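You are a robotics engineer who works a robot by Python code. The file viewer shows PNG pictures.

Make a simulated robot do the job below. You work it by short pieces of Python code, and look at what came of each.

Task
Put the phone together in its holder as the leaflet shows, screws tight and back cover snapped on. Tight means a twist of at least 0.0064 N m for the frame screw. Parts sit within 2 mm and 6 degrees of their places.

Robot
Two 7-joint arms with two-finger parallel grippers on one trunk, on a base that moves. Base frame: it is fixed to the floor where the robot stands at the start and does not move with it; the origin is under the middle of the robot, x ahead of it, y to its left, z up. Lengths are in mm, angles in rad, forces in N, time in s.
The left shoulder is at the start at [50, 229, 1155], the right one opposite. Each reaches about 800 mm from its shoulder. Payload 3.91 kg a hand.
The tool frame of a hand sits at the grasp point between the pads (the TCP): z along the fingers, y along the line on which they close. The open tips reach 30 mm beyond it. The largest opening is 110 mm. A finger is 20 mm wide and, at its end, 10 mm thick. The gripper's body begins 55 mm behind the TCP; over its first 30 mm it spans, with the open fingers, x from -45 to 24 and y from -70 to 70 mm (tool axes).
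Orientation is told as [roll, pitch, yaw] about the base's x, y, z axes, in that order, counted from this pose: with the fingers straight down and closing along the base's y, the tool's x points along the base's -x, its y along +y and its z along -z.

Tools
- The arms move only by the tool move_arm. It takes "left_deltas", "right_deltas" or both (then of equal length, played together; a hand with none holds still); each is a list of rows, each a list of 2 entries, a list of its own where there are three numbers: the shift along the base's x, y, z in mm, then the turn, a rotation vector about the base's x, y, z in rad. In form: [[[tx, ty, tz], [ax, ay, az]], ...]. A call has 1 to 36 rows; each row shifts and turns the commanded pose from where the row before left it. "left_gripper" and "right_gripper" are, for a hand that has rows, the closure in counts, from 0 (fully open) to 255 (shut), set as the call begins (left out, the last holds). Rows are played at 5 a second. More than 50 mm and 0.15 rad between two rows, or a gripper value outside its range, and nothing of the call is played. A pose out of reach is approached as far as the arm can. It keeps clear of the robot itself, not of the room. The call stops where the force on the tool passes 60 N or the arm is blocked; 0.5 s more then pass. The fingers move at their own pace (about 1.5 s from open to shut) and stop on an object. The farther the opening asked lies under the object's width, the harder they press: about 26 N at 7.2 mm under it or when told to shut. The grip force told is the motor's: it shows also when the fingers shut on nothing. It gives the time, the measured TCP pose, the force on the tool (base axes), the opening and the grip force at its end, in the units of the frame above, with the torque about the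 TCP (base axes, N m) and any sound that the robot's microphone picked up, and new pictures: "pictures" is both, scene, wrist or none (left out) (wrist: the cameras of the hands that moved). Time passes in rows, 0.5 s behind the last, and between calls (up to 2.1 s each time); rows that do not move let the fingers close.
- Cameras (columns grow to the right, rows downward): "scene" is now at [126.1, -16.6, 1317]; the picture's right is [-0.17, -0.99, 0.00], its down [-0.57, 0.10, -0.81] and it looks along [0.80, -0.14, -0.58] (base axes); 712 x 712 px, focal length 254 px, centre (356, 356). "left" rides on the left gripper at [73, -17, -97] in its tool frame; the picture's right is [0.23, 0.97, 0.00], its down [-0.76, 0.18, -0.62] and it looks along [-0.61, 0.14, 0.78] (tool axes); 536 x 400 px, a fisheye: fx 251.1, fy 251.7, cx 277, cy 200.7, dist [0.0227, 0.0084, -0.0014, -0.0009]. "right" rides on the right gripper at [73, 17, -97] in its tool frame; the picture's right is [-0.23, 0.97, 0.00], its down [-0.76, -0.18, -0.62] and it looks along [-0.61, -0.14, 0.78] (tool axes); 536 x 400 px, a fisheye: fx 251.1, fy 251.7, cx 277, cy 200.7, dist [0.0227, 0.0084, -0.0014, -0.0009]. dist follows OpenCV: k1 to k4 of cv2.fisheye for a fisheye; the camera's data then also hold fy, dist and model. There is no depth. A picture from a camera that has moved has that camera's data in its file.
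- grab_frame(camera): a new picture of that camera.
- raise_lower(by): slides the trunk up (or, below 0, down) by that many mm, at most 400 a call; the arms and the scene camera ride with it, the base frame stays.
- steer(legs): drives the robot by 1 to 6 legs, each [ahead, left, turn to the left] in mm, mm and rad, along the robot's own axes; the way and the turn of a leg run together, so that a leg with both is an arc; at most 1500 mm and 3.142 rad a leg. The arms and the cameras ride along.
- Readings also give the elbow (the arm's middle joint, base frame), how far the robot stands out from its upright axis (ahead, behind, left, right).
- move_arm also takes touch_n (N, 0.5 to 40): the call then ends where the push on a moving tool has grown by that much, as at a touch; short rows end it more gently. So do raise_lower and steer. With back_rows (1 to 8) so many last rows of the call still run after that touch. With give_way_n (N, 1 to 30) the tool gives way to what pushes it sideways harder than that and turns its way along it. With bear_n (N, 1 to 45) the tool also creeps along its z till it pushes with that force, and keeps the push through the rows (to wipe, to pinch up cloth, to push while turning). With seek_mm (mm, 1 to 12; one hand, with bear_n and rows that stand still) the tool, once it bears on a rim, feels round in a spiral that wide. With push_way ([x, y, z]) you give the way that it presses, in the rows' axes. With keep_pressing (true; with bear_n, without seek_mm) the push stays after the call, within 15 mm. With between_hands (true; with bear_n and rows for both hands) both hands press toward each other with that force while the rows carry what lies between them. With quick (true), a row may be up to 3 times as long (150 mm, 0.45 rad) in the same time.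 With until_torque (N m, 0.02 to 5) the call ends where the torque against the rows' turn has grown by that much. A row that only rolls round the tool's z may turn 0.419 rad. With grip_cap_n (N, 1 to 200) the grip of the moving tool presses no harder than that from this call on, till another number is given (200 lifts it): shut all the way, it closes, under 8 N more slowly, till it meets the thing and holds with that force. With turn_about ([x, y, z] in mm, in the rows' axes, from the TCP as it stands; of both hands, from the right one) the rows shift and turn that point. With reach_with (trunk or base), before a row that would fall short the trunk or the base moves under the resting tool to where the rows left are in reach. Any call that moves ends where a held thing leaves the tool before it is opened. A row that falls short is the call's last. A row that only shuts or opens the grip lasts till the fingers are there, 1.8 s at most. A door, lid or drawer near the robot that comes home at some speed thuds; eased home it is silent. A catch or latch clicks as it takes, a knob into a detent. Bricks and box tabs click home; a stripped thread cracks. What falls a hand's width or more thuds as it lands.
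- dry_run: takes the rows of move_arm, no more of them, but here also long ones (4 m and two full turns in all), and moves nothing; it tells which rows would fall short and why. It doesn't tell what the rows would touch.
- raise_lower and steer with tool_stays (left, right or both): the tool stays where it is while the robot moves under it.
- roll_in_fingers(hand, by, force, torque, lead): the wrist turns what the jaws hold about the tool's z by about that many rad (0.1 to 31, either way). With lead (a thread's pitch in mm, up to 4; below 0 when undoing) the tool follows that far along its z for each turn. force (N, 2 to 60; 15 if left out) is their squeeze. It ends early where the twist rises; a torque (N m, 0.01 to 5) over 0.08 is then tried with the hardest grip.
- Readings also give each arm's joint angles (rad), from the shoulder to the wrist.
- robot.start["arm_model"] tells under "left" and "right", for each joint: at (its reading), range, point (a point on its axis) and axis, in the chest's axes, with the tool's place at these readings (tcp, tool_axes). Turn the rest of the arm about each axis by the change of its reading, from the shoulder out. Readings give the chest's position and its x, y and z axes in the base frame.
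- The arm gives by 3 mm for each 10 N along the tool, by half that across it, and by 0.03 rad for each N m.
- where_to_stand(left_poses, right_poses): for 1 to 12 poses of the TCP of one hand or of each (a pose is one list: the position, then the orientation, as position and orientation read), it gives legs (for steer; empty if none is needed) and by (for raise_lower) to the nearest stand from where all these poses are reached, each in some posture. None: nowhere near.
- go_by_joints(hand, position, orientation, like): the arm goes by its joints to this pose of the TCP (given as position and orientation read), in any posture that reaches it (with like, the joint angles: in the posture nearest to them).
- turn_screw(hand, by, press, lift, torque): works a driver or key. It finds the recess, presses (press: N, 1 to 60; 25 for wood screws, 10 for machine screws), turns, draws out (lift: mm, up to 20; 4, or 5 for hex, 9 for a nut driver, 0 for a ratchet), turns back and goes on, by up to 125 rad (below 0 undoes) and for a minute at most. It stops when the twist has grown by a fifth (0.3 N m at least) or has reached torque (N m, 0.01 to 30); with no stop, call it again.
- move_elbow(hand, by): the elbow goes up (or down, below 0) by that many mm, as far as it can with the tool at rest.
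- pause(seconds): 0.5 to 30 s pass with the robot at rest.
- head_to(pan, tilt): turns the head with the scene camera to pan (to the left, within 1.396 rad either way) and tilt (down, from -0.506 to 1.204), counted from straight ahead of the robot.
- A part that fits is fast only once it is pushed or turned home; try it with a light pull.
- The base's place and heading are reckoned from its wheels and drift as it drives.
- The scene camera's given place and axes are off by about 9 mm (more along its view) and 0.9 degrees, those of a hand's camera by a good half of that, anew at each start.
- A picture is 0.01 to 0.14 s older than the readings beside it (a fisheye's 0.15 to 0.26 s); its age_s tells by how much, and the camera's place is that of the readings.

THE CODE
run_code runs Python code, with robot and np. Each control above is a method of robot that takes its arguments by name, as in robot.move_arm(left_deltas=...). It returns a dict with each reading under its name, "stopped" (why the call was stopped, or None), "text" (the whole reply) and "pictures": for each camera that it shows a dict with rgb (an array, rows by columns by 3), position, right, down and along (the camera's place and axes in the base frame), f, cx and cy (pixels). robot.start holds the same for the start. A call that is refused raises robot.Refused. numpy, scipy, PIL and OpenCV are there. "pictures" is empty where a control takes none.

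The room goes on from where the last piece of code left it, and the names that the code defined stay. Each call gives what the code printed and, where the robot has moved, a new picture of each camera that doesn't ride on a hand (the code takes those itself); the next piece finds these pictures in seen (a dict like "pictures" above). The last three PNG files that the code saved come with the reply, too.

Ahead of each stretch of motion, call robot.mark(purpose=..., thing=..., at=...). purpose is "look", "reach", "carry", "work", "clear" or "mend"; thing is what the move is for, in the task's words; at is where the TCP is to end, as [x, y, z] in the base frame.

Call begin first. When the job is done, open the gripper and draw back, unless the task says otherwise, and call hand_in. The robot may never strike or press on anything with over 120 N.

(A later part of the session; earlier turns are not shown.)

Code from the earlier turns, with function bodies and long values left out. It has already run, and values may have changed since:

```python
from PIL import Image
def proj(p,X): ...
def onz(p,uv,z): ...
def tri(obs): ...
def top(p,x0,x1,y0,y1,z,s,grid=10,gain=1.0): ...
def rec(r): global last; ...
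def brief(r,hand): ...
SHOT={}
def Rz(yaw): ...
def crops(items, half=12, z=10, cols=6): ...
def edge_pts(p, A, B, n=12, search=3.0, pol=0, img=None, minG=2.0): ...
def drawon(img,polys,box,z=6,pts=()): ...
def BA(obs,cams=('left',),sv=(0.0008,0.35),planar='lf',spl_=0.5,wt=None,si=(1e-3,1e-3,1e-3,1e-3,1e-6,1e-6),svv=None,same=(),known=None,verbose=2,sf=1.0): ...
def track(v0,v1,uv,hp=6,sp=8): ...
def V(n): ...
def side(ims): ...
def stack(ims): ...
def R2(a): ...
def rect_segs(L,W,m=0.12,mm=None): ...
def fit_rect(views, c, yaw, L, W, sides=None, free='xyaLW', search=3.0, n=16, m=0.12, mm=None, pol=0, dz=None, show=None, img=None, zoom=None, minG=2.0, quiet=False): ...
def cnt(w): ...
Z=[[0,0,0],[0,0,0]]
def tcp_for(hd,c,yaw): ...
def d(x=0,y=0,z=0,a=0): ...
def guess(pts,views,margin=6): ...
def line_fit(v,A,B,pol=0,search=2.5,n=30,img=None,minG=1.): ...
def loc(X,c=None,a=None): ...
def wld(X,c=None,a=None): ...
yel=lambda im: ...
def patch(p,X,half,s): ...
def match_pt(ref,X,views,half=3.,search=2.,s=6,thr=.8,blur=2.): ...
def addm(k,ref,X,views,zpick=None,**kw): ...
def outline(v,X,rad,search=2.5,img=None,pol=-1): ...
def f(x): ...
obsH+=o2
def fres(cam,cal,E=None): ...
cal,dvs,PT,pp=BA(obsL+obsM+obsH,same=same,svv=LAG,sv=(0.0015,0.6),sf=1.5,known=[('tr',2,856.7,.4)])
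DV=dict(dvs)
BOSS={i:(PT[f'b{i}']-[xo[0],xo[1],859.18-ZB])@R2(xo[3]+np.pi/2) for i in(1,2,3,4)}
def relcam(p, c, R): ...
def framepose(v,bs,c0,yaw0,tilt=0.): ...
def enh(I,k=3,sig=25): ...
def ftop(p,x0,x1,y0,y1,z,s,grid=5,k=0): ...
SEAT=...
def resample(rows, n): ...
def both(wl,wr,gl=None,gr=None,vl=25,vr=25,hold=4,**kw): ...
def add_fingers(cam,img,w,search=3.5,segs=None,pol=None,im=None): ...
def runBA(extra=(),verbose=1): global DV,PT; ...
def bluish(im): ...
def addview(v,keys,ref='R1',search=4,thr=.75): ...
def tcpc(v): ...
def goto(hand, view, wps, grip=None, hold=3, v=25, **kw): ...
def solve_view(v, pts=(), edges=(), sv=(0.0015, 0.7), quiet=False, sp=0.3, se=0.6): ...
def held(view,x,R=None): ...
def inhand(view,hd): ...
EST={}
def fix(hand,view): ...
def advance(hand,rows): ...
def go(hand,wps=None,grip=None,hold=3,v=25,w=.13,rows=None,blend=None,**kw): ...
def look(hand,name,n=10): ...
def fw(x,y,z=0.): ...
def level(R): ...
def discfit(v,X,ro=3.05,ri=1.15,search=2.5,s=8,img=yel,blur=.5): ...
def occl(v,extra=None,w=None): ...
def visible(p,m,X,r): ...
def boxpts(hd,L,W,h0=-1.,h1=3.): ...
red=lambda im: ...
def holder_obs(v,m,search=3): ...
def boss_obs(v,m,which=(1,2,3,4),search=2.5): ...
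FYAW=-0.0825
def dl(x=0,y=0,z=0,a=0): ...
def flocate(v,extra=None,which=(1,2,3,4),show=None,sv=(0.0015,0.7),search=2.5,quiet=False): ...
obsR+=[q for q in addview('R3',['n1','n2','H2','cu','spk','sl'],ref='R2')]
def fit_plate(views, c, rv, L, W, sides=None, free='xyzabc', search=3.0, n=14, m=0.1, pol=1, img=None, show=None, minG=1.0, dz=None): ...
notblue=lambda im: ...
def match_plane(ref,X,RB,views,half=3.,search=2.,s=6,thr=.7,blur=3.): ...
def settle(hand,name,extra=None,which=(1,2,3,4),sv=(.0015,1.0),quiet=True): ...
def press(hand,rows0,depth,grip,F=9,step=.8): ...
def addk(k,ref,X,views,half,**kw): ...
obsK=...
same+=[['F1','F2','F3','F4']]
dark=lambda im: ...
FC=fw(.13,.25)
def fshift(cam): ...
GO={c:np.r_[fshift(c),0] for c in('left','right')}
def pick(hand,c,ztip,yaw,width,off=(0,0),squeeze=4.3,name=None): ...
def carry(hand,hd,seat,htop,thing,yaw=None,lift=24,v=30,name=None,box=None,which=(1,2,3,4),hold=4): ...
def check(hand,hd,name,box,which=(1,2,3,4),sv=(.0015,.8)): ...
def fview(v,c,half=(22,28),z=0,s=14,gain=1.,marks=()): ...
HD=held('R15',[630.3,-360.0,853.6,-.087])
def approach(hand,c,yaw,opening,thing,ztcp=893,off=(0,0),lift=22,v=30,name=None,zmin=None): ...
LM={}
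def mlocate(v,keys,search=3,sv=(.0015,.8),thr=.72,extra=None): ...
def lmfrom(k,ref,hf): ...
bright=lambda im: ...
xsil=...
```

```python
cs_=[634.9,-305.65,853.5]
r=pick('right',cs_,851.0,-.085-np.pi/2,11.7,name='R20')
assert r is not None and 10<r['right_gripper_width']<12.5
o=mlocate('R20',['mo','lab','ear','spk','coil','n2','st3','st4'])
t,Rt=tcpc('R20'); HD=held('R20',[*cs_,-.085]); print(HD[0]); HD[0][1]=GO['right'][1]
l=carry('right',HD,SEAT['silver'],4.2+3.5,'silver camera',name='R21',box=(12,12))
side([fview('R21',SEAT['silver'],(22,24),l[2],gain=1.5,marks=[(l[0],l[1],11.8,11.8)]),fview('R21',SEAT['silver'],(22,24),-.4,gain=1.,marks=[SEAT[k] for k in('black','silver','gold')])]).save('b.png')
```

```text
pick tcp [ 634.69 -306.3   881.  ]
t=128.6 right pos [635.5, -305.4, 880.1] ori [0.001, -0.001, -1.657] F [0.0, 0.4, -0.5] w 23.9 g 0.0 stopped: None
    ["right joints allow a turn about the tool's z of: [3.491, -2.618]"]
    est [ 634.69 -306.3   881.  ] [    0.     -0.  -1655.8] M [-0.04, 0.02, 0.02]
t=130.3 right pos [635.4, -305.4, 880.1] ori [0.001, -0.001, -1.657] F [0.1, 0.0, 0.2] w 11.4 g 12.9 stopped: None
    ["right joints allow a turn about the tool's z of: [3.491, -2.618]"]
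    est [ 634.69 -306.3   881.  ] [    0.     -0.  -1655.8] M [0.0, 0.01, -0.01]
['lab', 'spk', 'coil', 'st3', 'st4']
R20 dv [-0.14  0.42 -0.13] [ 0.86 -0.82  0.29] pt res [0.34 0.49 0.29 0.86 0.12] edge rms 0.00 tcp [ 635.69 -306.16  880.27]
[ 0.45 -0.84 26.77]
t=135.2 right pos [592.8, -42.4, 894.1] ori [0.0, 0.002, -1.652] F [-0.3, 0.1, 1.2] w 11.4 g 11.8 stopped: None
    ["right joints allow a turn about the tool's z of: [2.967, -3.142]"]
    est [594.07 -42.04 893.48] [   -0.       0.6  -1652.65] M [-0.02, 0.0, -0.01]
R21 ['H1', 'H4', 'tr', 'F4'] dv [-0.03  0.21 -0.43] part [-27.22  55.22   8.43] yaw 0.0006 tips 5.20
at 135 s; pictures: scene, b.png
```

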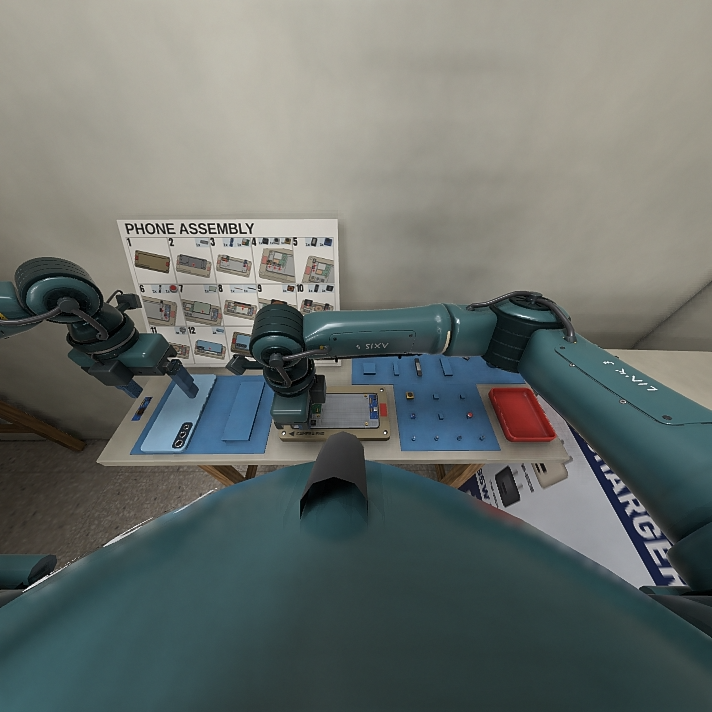

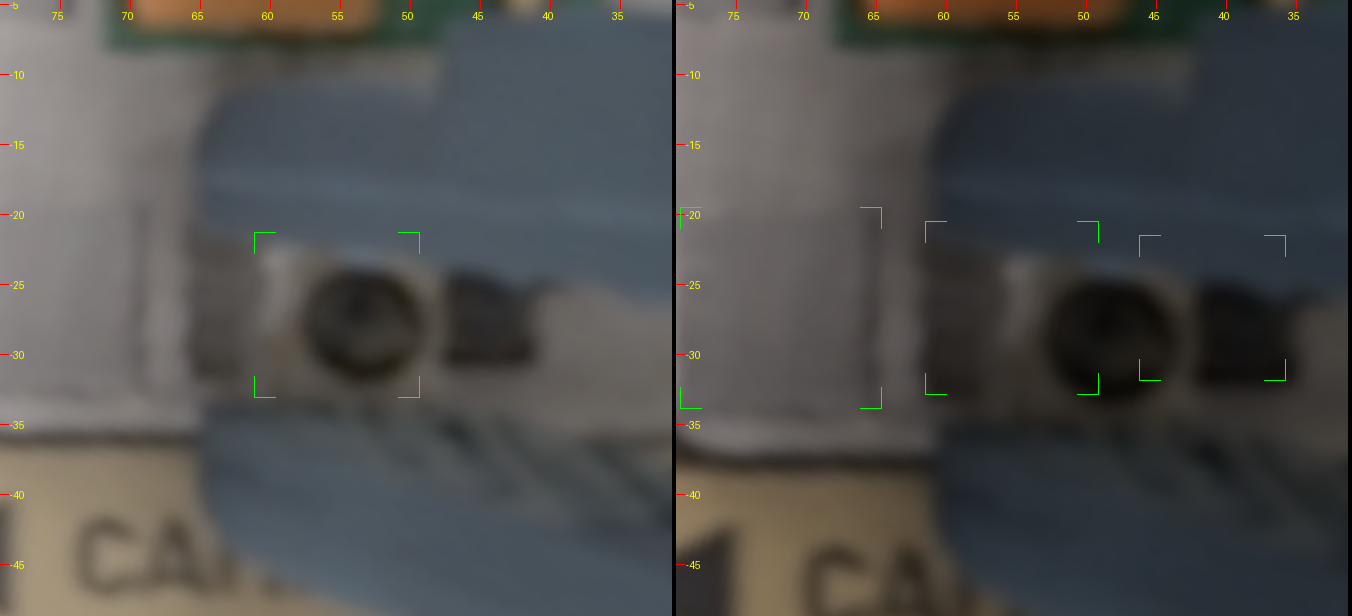

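```python
lum=lambda im:im.astype(float).mean(-1)
def lens(v,X,r):
    uv=outline(v,X,r,3,img=lum,pol=-1); return uv
ob=[(v,'l',lens(v,[634.9,-305.7,855.2],4.)) for v in['R1','R3','R8','R14','R19','R20']]
for sel in (['R1','R3','R8','R14'],['R1','R3','R8','R14','R19','R20']):
    print(tri([(V(v),uv) for v,k,uv in ob if v in sel]))
for v,k,uv in ob: print(v,onz(V(v),uv,855.0))
X=inhand('R21',held('R20',[634.9,-306.3,855.2,0]))[0]; uv=lens('R21',X,4.); ob.append(('R21','l',uv))
print(uv,ob[-2][2],loc(onz(V('R21'),uv,X[2]),FC,FYAW))
crops(ob,half=12,z=8,cols=7).save('a.png')
```

```text
(array([ 634.93, -305.63,  855.28]), [0.2, 0.2, 0.2, 0.1])
(array([ 635.02, -305.71,  855.4 ]), [0.2, 0.5, 0.2, 0.3, 0.2, 1.1])
R1 [ 634.89 -305.82  855.  ]
R3 [ 634.87 -305.7   855.  ]
R8 [ 635.18 -305.57  855.  ]
R14 [ 634.88 -305.64  855.  ]
R19 [ 634.81 -305.91  855.  ]
R20 [ 635.44 -306.35  855.  ]
[277.93 164.16] [277.95 163.9 ] [-27.65  54.52  10.13]
at 135 s; pictures: a.png
```

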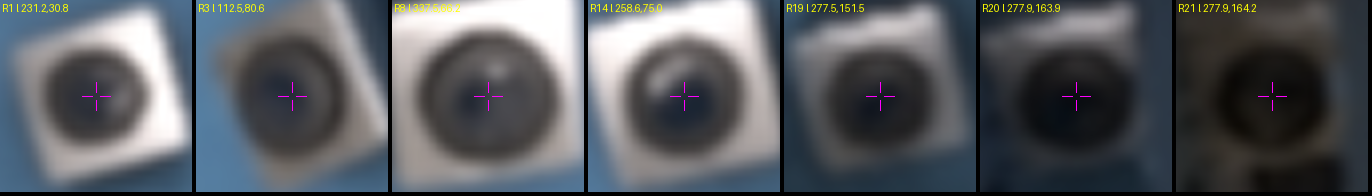

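```python
HD=held('R21',[*fw(-27.55,54.5,8.3),FYAW])
r=go('right',rows=[dl(.8,.7,-1.2),dl(z=-1.2),dl(z=-.8)]+[dl(z=-.5)]*10,hold=0,touch_n=3)
r=rec(robot.pause(seconds=0.5)); brief(r,'right')
l=check('right',HD,'R22',(12,12),sv=(.0015,1.2))
side([fview('R22',SEAT['silver'],(22,24),l[2],gain=1.5,marks=[(l[0],l[1],11.8,11.8)]),fview('R22',SEAT['silver'],(22,24),-.2,gain=1.5,marks=[SEAT[k] for k in('black','silver','gold')])]).save('b.png')
```

```text
t=138.1 right pos [596.1, -40.7, 888.0] ori [0.0, 0.002, -1.652] F [-0.3, 0.8, 0.7] w 11.4 g 12.6 stopped: stopped in row 12 (right hand): the force on the tool changed by as much as was asked; the commanded pose now lies on the row's line, as far along as the tool got
    ["right joints allow a turn about the tool's z of: [2.967, -3.142]", "stopped in row 12 (right hand): the force on the tool changed by as much as was asked; the commanded pose now lies on the row's line, as far along as the tool got"]
    est [594.94 -41.31 888.  ] [   -0.09     0.57 -1652.35] M [0.01, 0.04, -0.01]
t=138.6 right pos [596.1, -40.7, 888.1] ori [0.0, 0.002, -1.652] F [0.3, 1.0, 1.0] w 11.4 g 12.8 stopped: None
R22 ['H1', 'H4', 'tr', 'F4'] dv [ 0.36 -0.26 -1.3 ] part [-26.15  56.11   3.2 ] yaw 0.0001 tips 0.10
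at 139 s; pictures: scene, b.png
```

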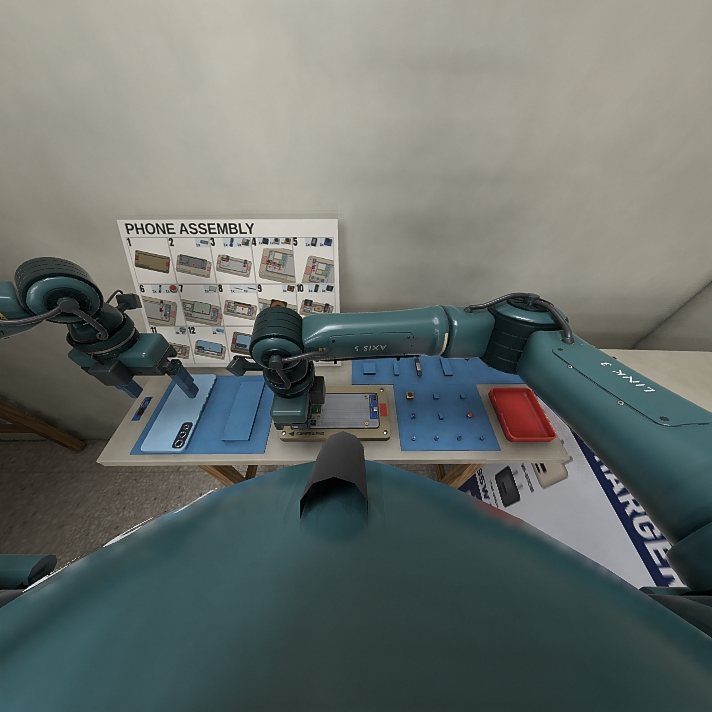

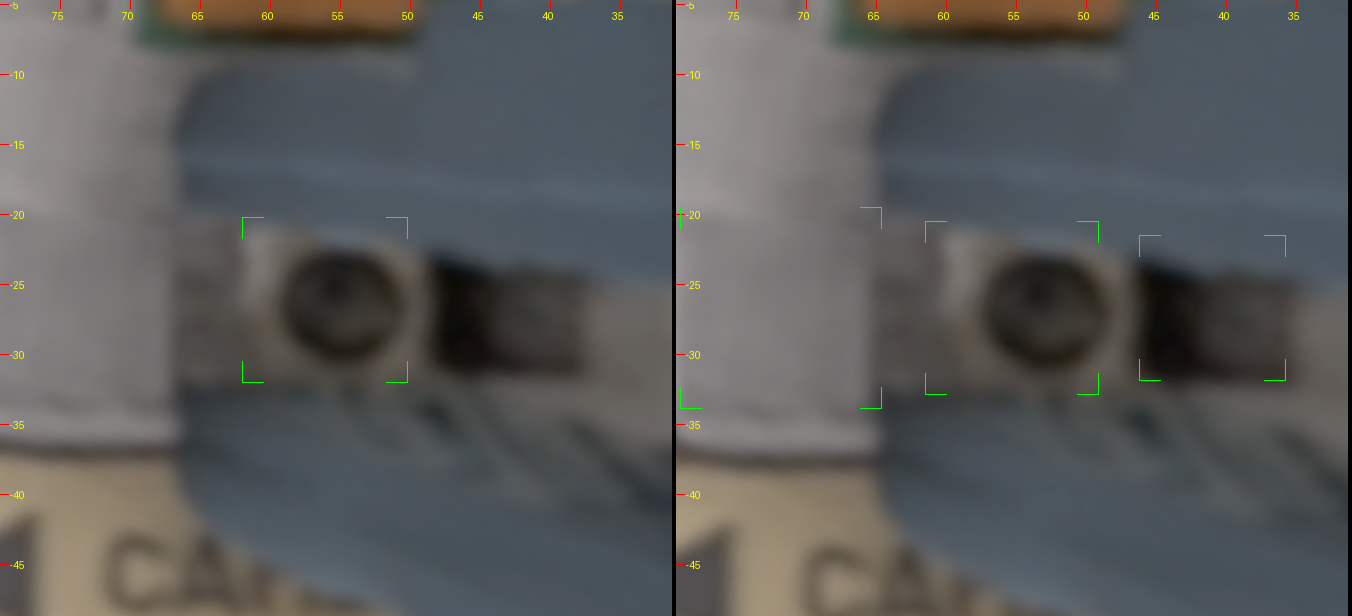

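```python
robot.mark(purpose='clear',thing='silver camera',at=list(EST['right'][0]+[0,0,7]))
r=go('right',rows=[dl(z=.3),Z,Z,dl(z=2),dl(0,0,2.6),dl(0,0,2.6)],grip=cnt(16),hold=3)
check('right',HD,'R23',None)
uv=lens('R23',fw(-26.7,55.3,4.6),4.)
print([loc(onz(V('R23'),uv,FC[2]+z),FC,FYAW) for z in(4,4.6,5.2)])
side([fview('R23',SEAT['silver'],(22,24),z,gain=1.5,marks=[SEAT[k] for k in('black','silver','gold')]) for z in(2.9,-.2)]).save('b.png')
```

```text
t=140.7 right pos [594.7, -42.3, 896.3] ori [0.0, 0.002, -1.652] F [0.2, -1.1, -0.6] w 16.5 g 0.0 stopped: None
    ["right joints allow a turn about the tool's z of: [2.967, -3.142]"]
    est [595.62 -40.45 896.35] [   -0.01     0.67 -1652.21] M [0.0, -0.02, 0.02]
R23 ['H1', 'H4', 'tr', 'F4'] dv [-0.08  0.13 -0.04] part [-26.25  56.05  10.81] yaw 0.0001 tips 7.71
[array([-26.02,  55.83,   4.  ]), array([-25.95,  56.16,   4.6 ]), array([-25.88,  56.48,   5.2 ])]
at 141 s; pictures: scene, b.png
```

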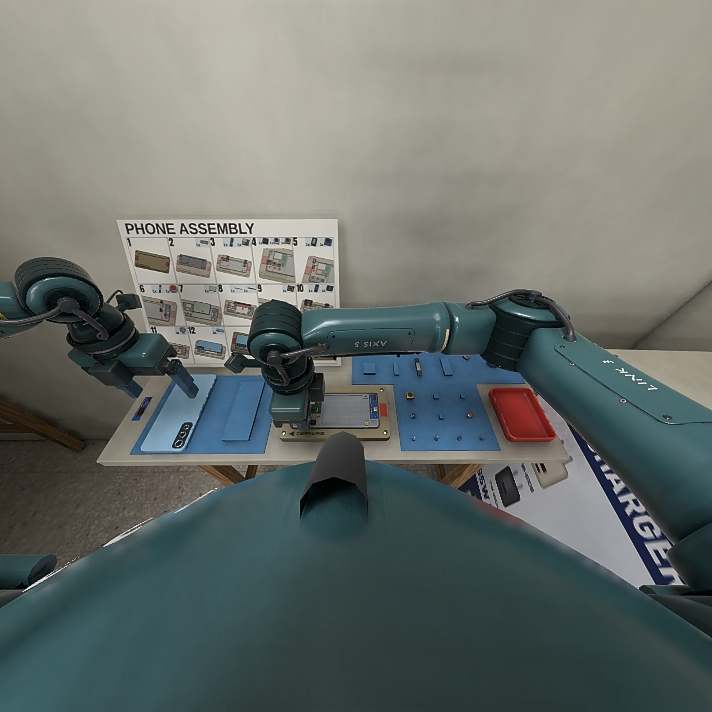

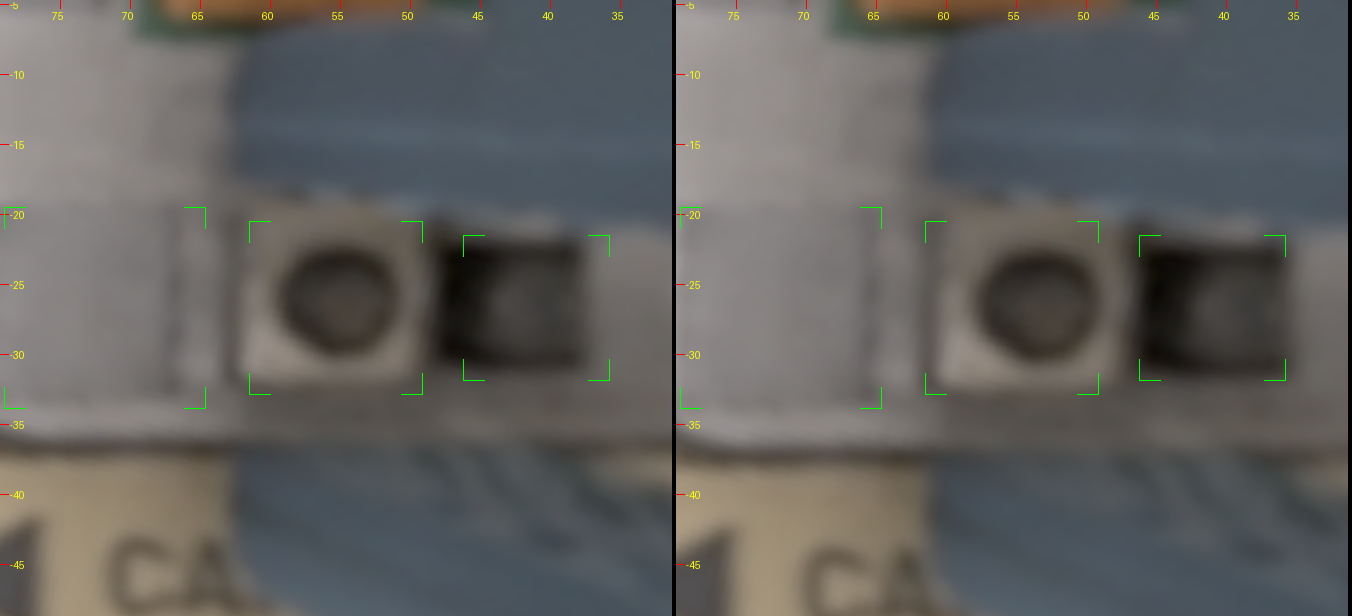

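```python
robot.mark(purpose='work',thing='silver camera',at=list(fw(-26.5,56,34.5)))
r=press('right',[dl(0,0,0),dl(0,0,-.5)],7.5,cnt(1),F=8)
```

```text
t=143.6 right pos [595.0, -41.3, 893.9] ori [0.0, 0.002, -1.652] F [-0.4, -0.7, 2.4] w 0.1 g 19.1 stopped: stopped in row 10 (right hand): the force on the tool changed by as much as was asked; the commanded pose now lies on the row's line, as far along as the tool got
    ["right joints allow a turn about the tool's z of: [2.967, -3.142]", 'heard: snap, snap', "stopped in row 10 (right hand): the force on the tool changed by as much as was asked; the commanded pose now lies on the row's line, as far along as the tool got"]
    est [595.51 -40.5  893.9 ] [   -0.02     0.65 -1652.24] M [-0.02, 0.02, -0.04]
at 144 s; pictures: scene
```

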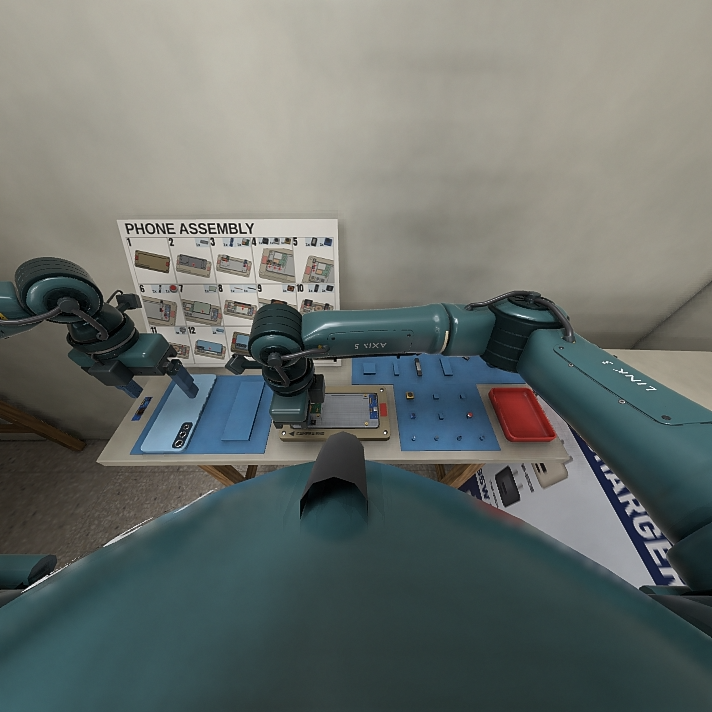

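```python
ob=[(v,'l',outline(v,[639.6,-250.5,856.],4.6,3,img=yel,pol=-1)) for v in['R3','R8','R9','R2','R4'] if v in DV]
gl,e=tri([(V(v),uv) for v,k,uv in ob]); print(gl,e)
approach('right',gl,-.087-np.pi/2,26,'gold camera',name='R24',ztcp=894)
LM['st5']=('R8',np.array([701,-236,849.3]),9); LM['st6']=('R3',np.array([707,-186,849.3]),7); LM['H2']=('R1',PT['H2'],6.5)
o=mlocate('R24',['mo','lab','ear','spk','coil','n2','st3','st4','H2','st6'])
uv=outline('R24',gl,4.6,3,img=yel,pol=-1); print(onz(V('R24'),uv,gl[2]))
crops(ob+[('R24','l',uv)],half=14,z=7).save('a.png')
Image.fromarray(SHOT['R24']['rgb']).resize((1072,800),Image.LANCZOS).save('b.png')
```

```text
[ 639.5  -250.75  855.5 ] [0.2, 0.3, 0.2, 0.3]
t=147.1 right pos [638.2, -251.1, 894.3] ori [-0.001, -0.002, -1.662] F [-0.7, -0.2, 0.3] w 26.0 g 0.0 stopped: None
    ["right joints allow a turn about the tool's z of: [3.316, -2.793]"]
    est [ 638.96 -251.31  894.09] [   -0.3     -0.6  -1659.06] M [0.01, 0.01, -0.03]
['coil', 'n2', 'H2', 'st6']
R24 dv [-0.03 -0.55 -0.36] [-0.32 -0.19  0.69] pt res [0.56 0.63 0.26 1.82] edge rms 0.00 tcp [ 638.5  -251.46  893.44]
[ 639.42 -251.29  855.5 ]
at 147 s; pictures: scene, a.png, b.png
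```

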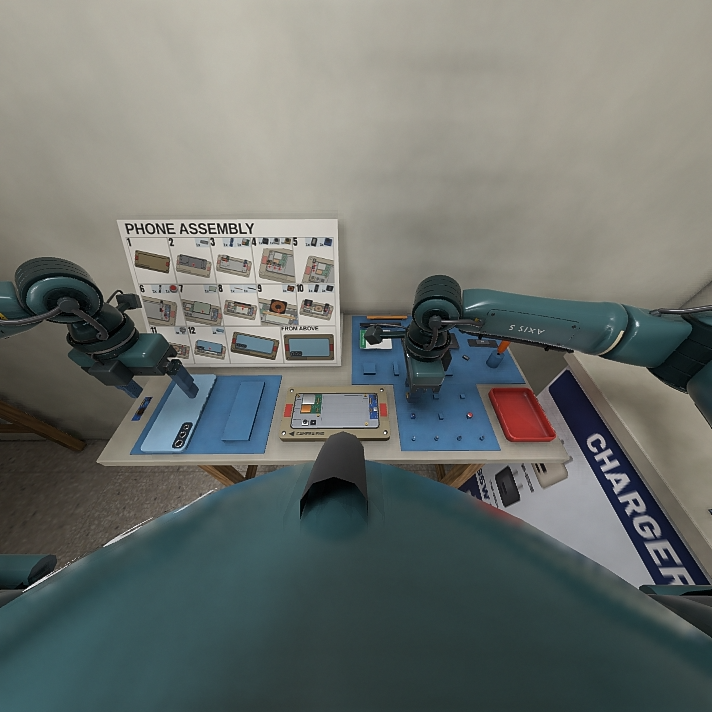

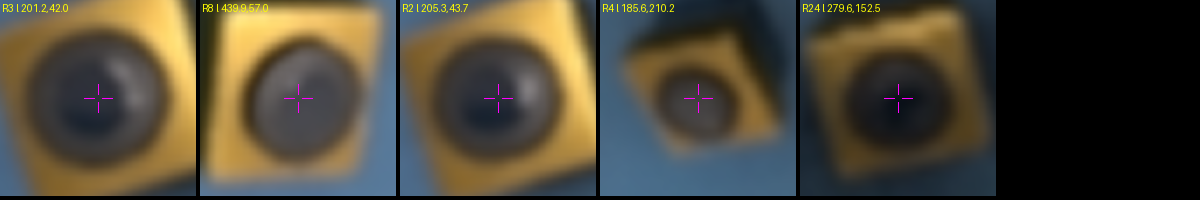

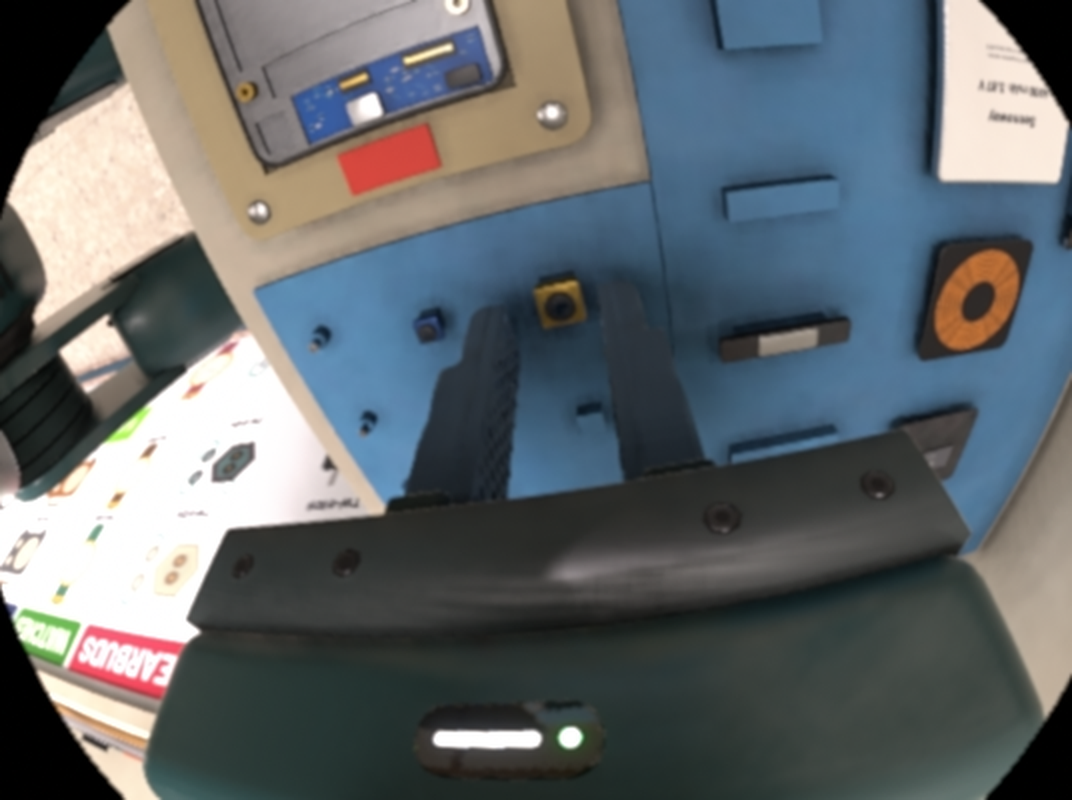

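```python
m=occl('R24'); oh=holder_obs('R24',m); obf=boss_obs('R24',m)
pts=[(X,uv_,.4) for k,X,uv_ in o if k not in('st6','H2')]+[(PT[k],q,.4) for _,k,q in oh]+[(gl,uv,.3)]
solve_view('R24',pts); fix('right','R24')
for v,k,q in obf: print(k,loc(onz(V('R24'),q,FC[2]+3),FC,FYAW)-BOSS[int(k[1])])
cg=[639.52,-250.7,854.2]
r=pick('right',cg,851.3,-.085-np.pi/2,13.7,name='R25')
uv5=outline('R25',gl,4.6,3,img=yel,pol=-1)
o5=mlocate('R25',['coil','n2'],sv=(.001,.5)); m=occl('R25'); oh=holder_obs('R25',m)
solve_view('R25',[(X,uv_,.4) for k,X,uv_ in o5]+[(PT[k],q,.4) for _,k,q in oh],sv=(.001,.5)); fix('right','R25')
print(onz(V('R25'),uv5,gl[2]))
side([top(V(n),620,660,-270,-230,854.2,14,grid=5,gain=1.5) for n in('R24','R25')]).save('b.png')
```

```text
R24 dv [ 0.12 -1.78  1.63] [-0.35 -0.53  0.03] pt res [0.87 1.24 1.03 0.34 0.11] edge rms 0.00 tcp [ 638.55 -250.75  893.73]
F2 [ 0.16 -0.35  0.01]
pick tcp [ 639.31 -251.35  881.3 ]
t=148.5 right pos [639.6, -253.4, 880.5] ori [-0.003, -0.002, -1.652] F [-0.5, -1.0, 0.7] w 26.0 g 0.0 stopped: None
    ["right joints allow a turn about the tool's z of: [3.491, -2.793]"]
    est [ 639.31 -251.35  881.3 ] [   -0.     -0.  -1655.8] M [0.04, 0.0, -0.01]
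t=149.9 right pos [639.7, -253.3, 880.4] ori [-0.001, 0.001, -1.653] F [-0.4, -0.1, 0.4] w 13.2 g 13.0 stopped: None
    ["right joints allow a turn about the tool's z of: [3.491, -2.793]"]
    est [ 639.31 -251.35  881.3 ] [   -0.     -0.  -1655.8] M [-0.05, -0.01, -0.03]
['coil', 'n2']
R25 dv [-0.13 -0.08 -0.35] [0.43 0.11 1.07] pt res [0.66 0.58] edge rms 0.00 tcp [ 639.46 -252.21  880.54]
R25 dv [-0.08 -0.1  -0.35] [ 0.2  -0.02  0.62] pt res [0.63 1.2  0.83 0.29] edge rms 0.00 tcp [ 639.36 -251.77  880.81]
[ 639.12 -250.43  855.5 ]
at 150 s; pictures: scene, b.png
```

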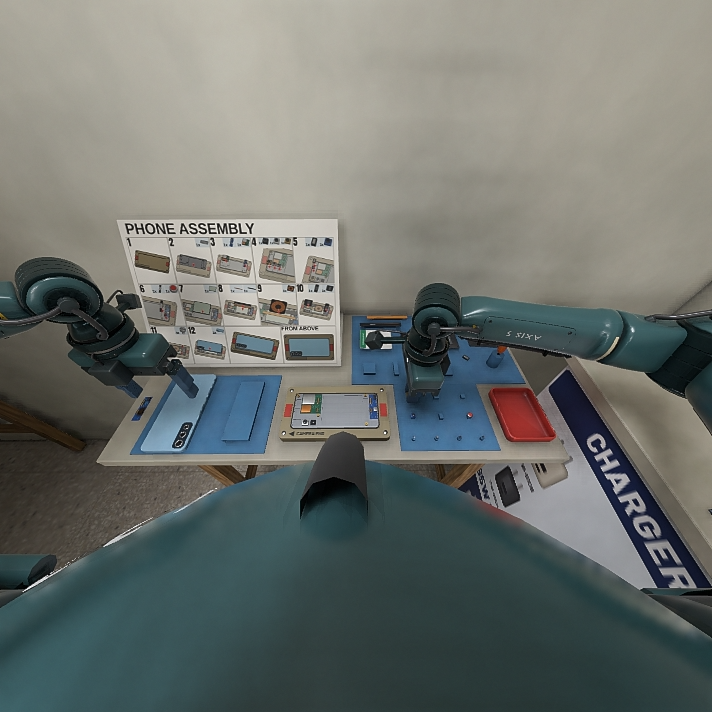

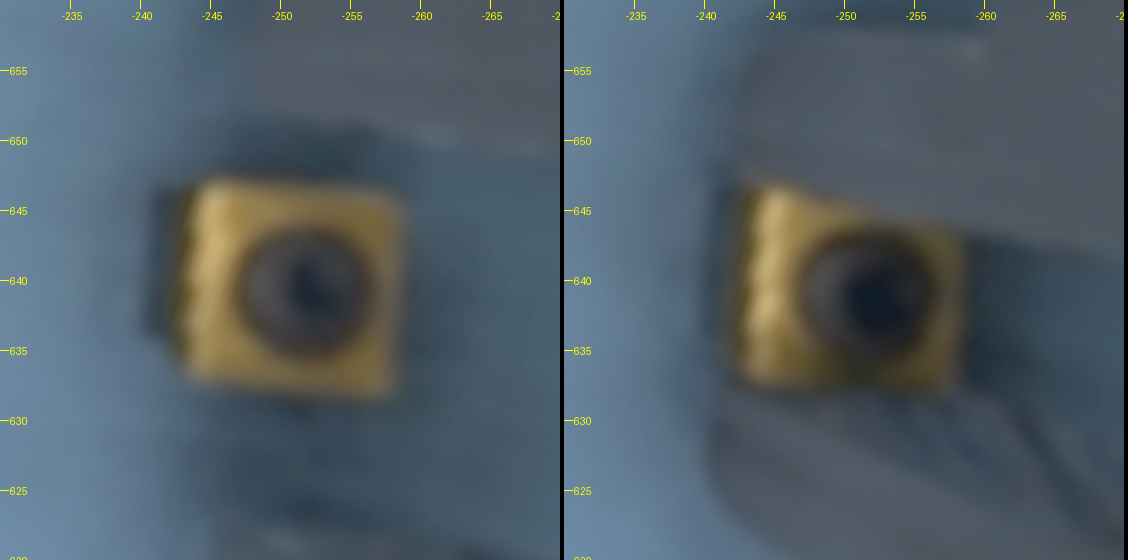

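```python
HD=held('R25',[639.35,-250.7,854.2,-.085]); print(HD[0])
l=carry('right',HD,SEAT['gold'],4.9+3.5,'gold camera',name='R26',box=(14,14))
print([loc(onz(V('R26'),lens('R26',fw(-26.7,55.3,4.6),4.),FC[2]+z),FC,FYAW) for z in(4.6,)])
side([fview('R26',SEAT['gold'],(22,24),l[2],gain=1.5,marks=[(l[0],l[1],13.8,13.8)]),fview('R26',SEAT['gold'],(22,24),-.2,gain=1.3,marks=[SEAT[k] for k in('black','silver','gold','fcam','main')])]).save('b.png')
Image.fromarray(SHOT['R26']['rgb']).resize((1072,800),Image.LANCZOS).save('a.png')
```

```text
[ 1.07 -0.09 26.61]
t=154.2 right pos [595.7, -28.6, 894.2] ori [-0.001, 0.001, -1.653] F [0.4, -0.3, 0.7] w 13.2 g 12.3 stopped: None
    ["right joints allow a turn about the tool's z of: [2.967, -3.142]"]
    est [596.04 -26.84 893.89] [   -0.3      0.3  -1653.06] M [0.01, 0.02, 0.03]
R26 ['H1', 'H4', 'F4'] dv [ 0.59  0.48 -0.32] part [-26.2   70.7    9.09] yaw 0.0003 tips 5.70
[array([-26.7 ,  56.52,   4.6 ])]
at 154 s; pictures: scene, b.png, a.png
```

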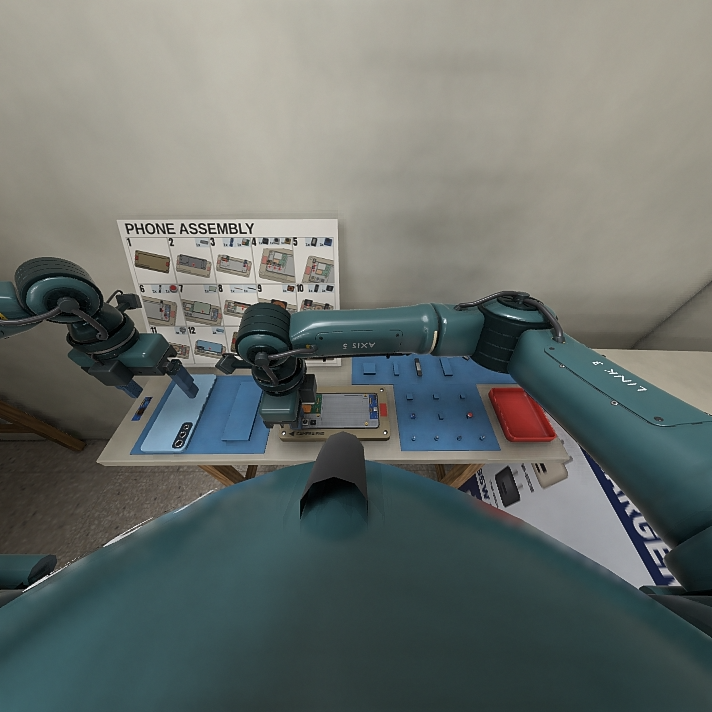

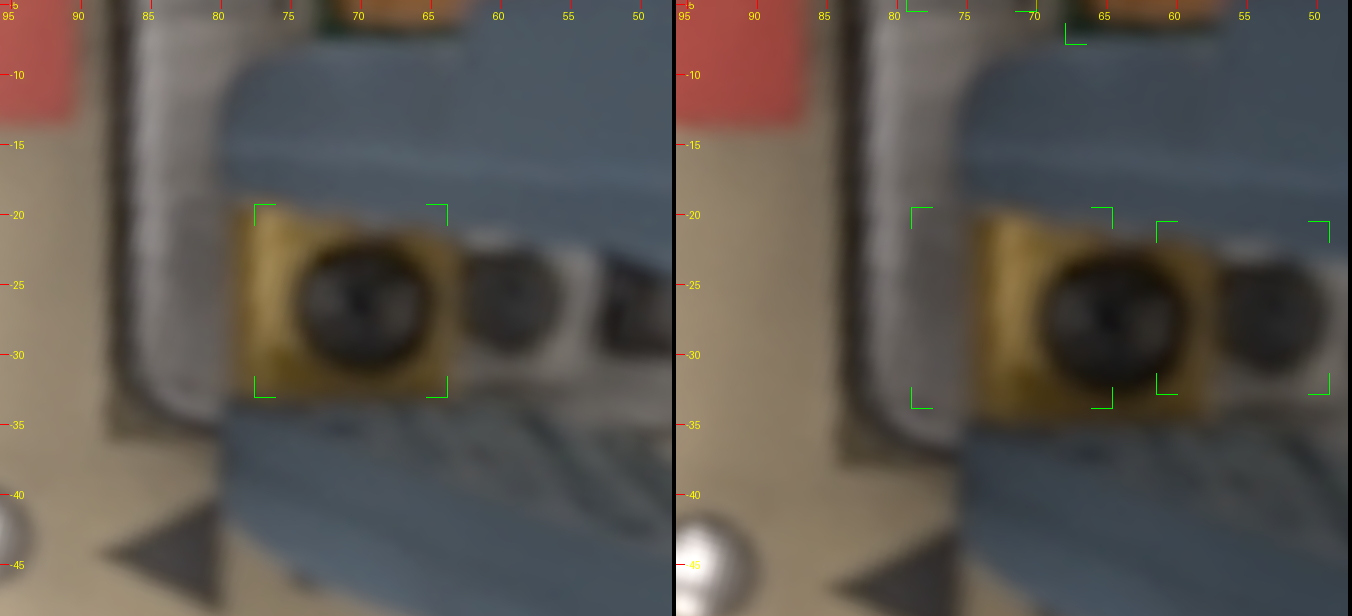

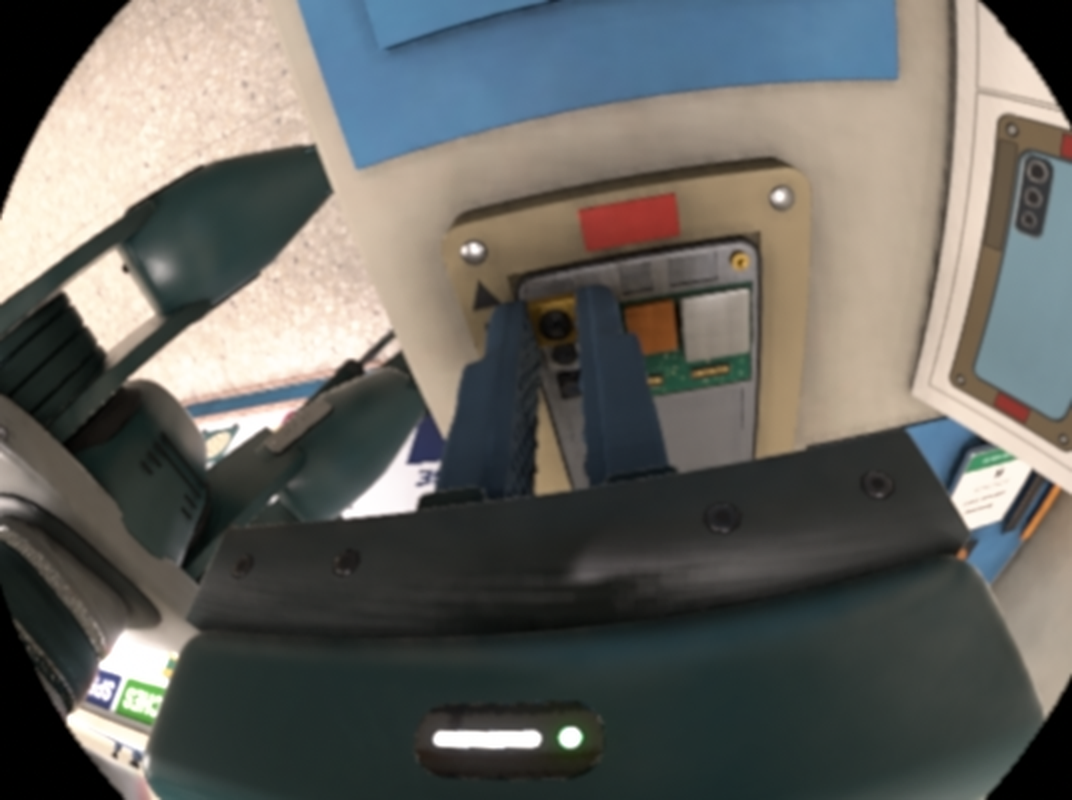

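```python
def corner(v,X,a,b,L=6,search=2.5,img=red,pol=0,yaw=None):
    # crossing of two straight edges leaving X along local directions a and b
    p=V(v); X=np.array(X,float); Rm=R2(FYAW if yaw is None else yaw); ls=[]
    for dv_ in(a,b):
        dd=Rm@np.array([*dv_,0.]); e=edge_pts(p,X+1.2*dd,X+L*dd,n=8,search=search,img=img(p['rgb']),pol=pol,minG=1.5)
        if len(e)<5: return None
        P_=onz(p,np.array([q[1] for q in e]),X[2]); nn=np.array([-dd[1],dd[0],0]); ls.append((nn,np.median((P_-X)@nn)))
    return proj(p,X+sum(nn*o_ for nn,o_ in ls))
TAB={'l1':((-1,0),(0,-1)),'l2':((-1,0),(0,1)),'l3':((1,0),(0,-1)),'l4':((1,0),(0,1)),'r1':((-1,0),(0,-1)),'r2':((1,0),(0,-1)),'r3':((1,0),(0,1)),'r4':((-1,0),(0,1))}
TB={'l1':[638.87,-.55,857.6],'l3':[611.3,1.86,857.6],'l2':[637.85,-13.1,857.6],'l4':[610.25,-10.7,857.6],'r1':[623.43,-184.96,857.6],'r2':[595.74,-182.81,857.6],'r3':[594.7,-195.4,857.6],'r4':[622.4,-197.5,857.6]}
def tab_obs(v,m):
    o=[]
    for k in TB:
        X=PT.get('T'+k,np.array(TB[k])); a,b=TAB[k]
        if visible(V(v),m,X,2) and all(visible(V(v),m,X+R2(FYAW)@np.array([*q,0])*5,1.5) for q in(a,b)):
            uv=corner(v,X,a,b)
            if uv is not None: o.append((v,'T'+k,uv))
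    return o
obsT=[]
for v in['B1','B2','B7','A11','R4','R10','R13','R16','R17','R18','R21','R22','R23','R24','R25','R26']:
    m=occl(v); o=tab_obs(v,m)
    if v[0]=='R' and v not in('R4','R10','R13'):
        o+=holder_obs(v,m)+[(vv,('G'+k[1] if int(v[1:])>23 else k),q) for vv,k,q in boss_obs(v,m)]
    obsT+=o
for k,X,hf in[('m1',PT['m1'],4),('m2',[566,31.5,842.8],4)]:
    for v in['R21','R23','R26','R16','R18']:
        if visible(V(v),occl(v),X,5):
            uv=corner(v,X,*({'m1':((-1,0),(0,1)),'m2':((1,0),(0,1))}[k]),L=10,search=4,img=yel)
            if uv is not None: obsT.append((v,k,uv))
same+=[['T'+k for k in TB],['F4','G4','G2']]
obsK+=[(v,'slens',lens(v,[634.9,-305.7,855.2],4.)) for v in['R1','R3','R8','R14','R19']]+[(v,'glens',outline(v,gl,4.6,3,img=yel,pol=-1)) for v in['R3','R8','R2','R4','R24']]
for v in['R19','R24','R25']:
    obsK+=[(v,k,q) for k in['lab','spk','coil'] if visible(V(v),occl(v),LM[k][1],LM[k][2]*.8) for vv,q in match_pt(LM[k][0],LM[k][1],[v],half=LM[k][2],search=3,s=5,thr=.72,blur=3) if vv==v]
DVold=dict(DV)
runBA(extra=obsK+obsT,verbose=1)
for v in DVold: DV.setdefault(v,DVold[v])
for k in PT:
    if k[0] in'FG' and len(k)==2: print(k,loc(PT[k],FC,FYAW)-BOSS[int(k[1])])
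print({k:PT[k] for k in PT if k[0] in'TH' or k in('slens','glens','m1','m2')})
```

```text
cost 361 prior 143
left rot mrad [ 8.46  7.75 -2.19] t [-2.71  1.09 -2.57] sd [1.59 1.25 1.06] [0.23 0.31 0.28] finger rms 0.512119260592186
right rot mrad [-6.59  4.14 -7.41] t [-1.08  2.83 -1.88] sd [1.51 1.09 0.91] [0.21 0.28 0.27] finger rms 0.8552399550426155
scene rot mrad [-7.12 -5.69 -3.99] t [ 7.08 -0.72 -4.12] sd [4.91 4.3  2.57] [2.41 2.62 1.19] finger rms None
A1 22 med/max err 0.09 0.21 lf177 [1.21 2.95 6.64] [-1.34 -0.41 -0.31]
A11 10 med/max err 0.12 0.40 n1 [-0.27 -0.28 -0.21] [ 0.26  0.21 -0.69]
A2 4 med/max err 0.26 0.34 lf201 [-2.22  2.27 -2.15] [1.81 0.57 2.14]
A2c 10 med/max err 0.16 0.89 n1 [ 0.43 -0.28  0.02] [-0.21 -0.69 -0.57]
A3 8 med/max err 0.14 0.31 l1 [-0.01  0.39  0.13] [-0.11  0.3   0.28]
A5 3 med/max err 0.07 0.29 n1 [ 0.3  -0.96  0.09] [-0.55 -0.03 -0.61]
A6 5 med/max err 0.09 0.15 p3 [0.21 0.07 0.52] [ 0.33  0.05 -0.46]
A8 5 med/max err 0.07 0.13 p3 [ 0.12  0.38 -0.1 ] [ 0.19  0.04 -0.28]
B1 18 med/max err 0.16 1.19 n1 [-0.01  0.4  -2.07] [-1.09  0.29  1.6 ]
B2 13 med/max err 0.10 0.24 tx2 [ 0.51 -0.02 -0.81] [-0.46 -0.86  0.04]
B5 7 med/max err 0.15 0.42 H1 [0.92 0.25 0.61] [ 0.37 -0.95 -0.04]
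B6 7 med/max err 0.12 0.31 H4 [ 0.37 -0.33  0.19] [-0.19 -0.42 -0.39]
B7 13 med/max err 0.10 0.26 F4 [ 0.34 -0.14  0.59] [ 0.27 -0.46  0.04]
L0 130 med/max err 0.09 0.31 lf193 [38.02  8.27 13.75] [-2.29 10.34 -1.03]
L1 101 med/max err 0.07 0.21 lf28 [-4.75 -1.06  0.12] [-0.55  0.54  0.37]
L2 95 med/max err 0.06 0.24 lf158 [-4.18  0.24 -0.35] [ 1.78 -1.56 -0.87]
L3 103 med/max err 0.08 0.37 lf163 [-4.01  1.36  0.47] [ 0.97  1.05 -0.34]
L4 85 med/max err 0.07 0.30 lf56 [-3.12 -2.19 -1.57] [ 1.64 -0.1  -1.14]
L5 54 med/max err 0.06 0.23 lf186 [-2.42 -1.98 -1.28] [ 0.2  -1.21 -1.6 ]
P1l 168 med/max err 0.11 9.39 lf199 [-1.23 -0.52 -0.08] [-0.13  0.26  0.02]
P1r 14 med/max err 0.29 0.74 n3 [-0.14  0.45  1.86] [-0.02  0.55 -1.13]
P1s 12 med/max err 0.27 0.83 cu [-0.16 -0.13 -0.09] [ 0.07 -0.01 -0.04]
R1 21 med/max err 0.16 0.56 spk [0.62 0.01 0.13] [ 0.48 -0.7  -0.75]
R10 16 med/max err 0.16 0.63 Tr3 [-0.01 -1.24  0.15] [ 0.21 -0.48 -0.87]
R13 17 med/max err 0.12 0.74 Tr4 [-0.05  1.14 -1.03] [-0.12  0.05  1.16]
R14 5 med/max err 0.12 0.15 ear [ 0.83  0.35 -0.13] [ 0.34 -0.71  0.24]
R16 9 med/max err 0.08 0.15 tx1 [-0.31  0.11 -0.63] [-0.24  0.41 -0.27]
R17 9 med/max err 0.05 0.23 tx1 [ 0.31  0.04 -0.42] [-0.18 -0.17 -0.94]
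R18 9 med/max err 0.13 0.20 F4 [-0.61  0.15 -0.28] [0.03 0.17 1.07]
R19 4 med/max err 0.04 0.10 spk [0.05 0.29 0.35] [ 0.35  0.1  -0.11]
R2 18 med/max err 0.11 0.48 H2 [ 0.32  0.05 -0.85] [-0.51 -0.28  0.04]
R21 9 med/max err 0.08 0.29 F4 [-0.22  0.03 -0.37] [-0.06  0.21 -0.15]
R22 8 med/max err 0.08 0.30 F4 [0.46 0.27 0.27] [ 0.29 -0.21 -0.95]
R23 9 med/max err 0.10 0.72 F4 [-0.13 -0.4   0.52] [-0.02  0.17  0.09]
R24 9 med/max err 0.19 0.43 coil [ 0.22 -1.58  1.68] [-0.49 -0.68 -0.06]
R25 8 med/max err 0.17 0.29 H2 [ 0.09  0.4  -1.74] [ 0.16 -0.05  0.61]
R26 7 med/max err 0.08 0.13 Tl2 [-0.26  0.56  0.17] [ 0.55  0.43 -0.18]
R3 13 med/max err 0.19 0.54 mc1 [ 0.94  0.29 -0.47] [-0.41 -1.43 -0.33]
R4 15 med/max err 0.16 0.52 F4 [-0.07 -1.14  2.07] [ 0.2  -0.06 -0.17]
R8 12 med/max err 0.23 2.57 n3 [ 0.    1.68 -1.64] [0.66 0.06 0.37]
F1 [-0.12  0.2   0.04]
F2 [ 0.1  -0.19 -0.01]
F3 [-0.18  0.04  0.03]
F4 [-0.29 -0.08  0.09]
G2 [ 0.29 -0.08  0.09]
{'H1': array([670.37,  -9.63, 857.12]), 'H2': array([ 655.01, -194.65,  856.95]), 'H3': array([ 563.53, -187.07,  857.16]), 'H4': array([578.91,  -1.99, 857.09]), 'Tl1': array([638.86,  -1.09, 857.82]), 'Tl2': array([637.83, -13.78, 857.83]), 'Tl3': array([611.31,   1.2 , 857.8 ]), 'Tl4': array([610.24, -11.52, 857.78]), 'Tr1': array([ 623.64, -185.21,  857.78]), 'Tr2': array([ 596.09, -182.88,  857.75]), 'Tr3': array([ 595.05, -195.67,  857.92]), 'Tr4': array([ 622.55, -197.95,  857.89]), 'glens': array([ 639.51, -250.75,  855.48]), 'm1': array([722.82,  18.1 , 842.76]), 'slens': array([ 634.98, -305.63,  855.13])}
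at 154 s; pictures: none, as the robot has not moved
```

```python
for v in['R18','R21','R23','R26']:
    print(v,[(k,loc(onz(V(v),q,FC[2]+3),FC,FYAW)-BOSS[4]) for vv,k,q in obsT if vv==v and k[0] in'FG'],loc(onz(V(v),lens(v,fw(-26.7,55.3,4.6),4.),FC[2]+4.6),FC,FYAW) if v in('R23','R26') else '')
GO={c:np.r_[fshift(c),0] for c in('left','right')}; print(GO)
uvg=outline('R25',gl,4.6,3,img=yel,pol=-1); Xg=onz(V('R25'),uvg,855.48); print(Xg)
HD=held('R25',[*(.5*Xg[:2]+.5*PT['glens'][:2]),854.2,-.085]); print(HD[0]); fix('right','R26'); print(loc(inhand('R26',HD)[0],FC,FYAW))
side([fview(v,(0,66),(44,22),-.2,s=10.5,gain=1.3,marks=[SEAT[k] for k in('black','silver','gold','fcam','main','ear')]) for v in('R21','R23','R26')]).save('b.png')
```

```text
R18 [('F4', array([-0.37, -0.13,  0.  ]))] 
R21 [('F4', array([-0.43, -0.12,  0.  ]))] 
R23 [('F4', array([ 0.17, -0.13,  0.  ]))] [-25.93  56.05   4.6 ]
R26 [('G4', array([-0.09,  0.21,  0.  ]))] [-26.69  56.51   4.6 ]
{'left': array([ 0.44, -0.1 ,  0.  ]), 'right': array([0.7 , 0.19, 0.  ])}
[ 639.16 -250.4   855.48]
[ 1.14 -0.14 26.59]
[-26.27  70.72   8.98]
at 154 s; pictures: b.png
```

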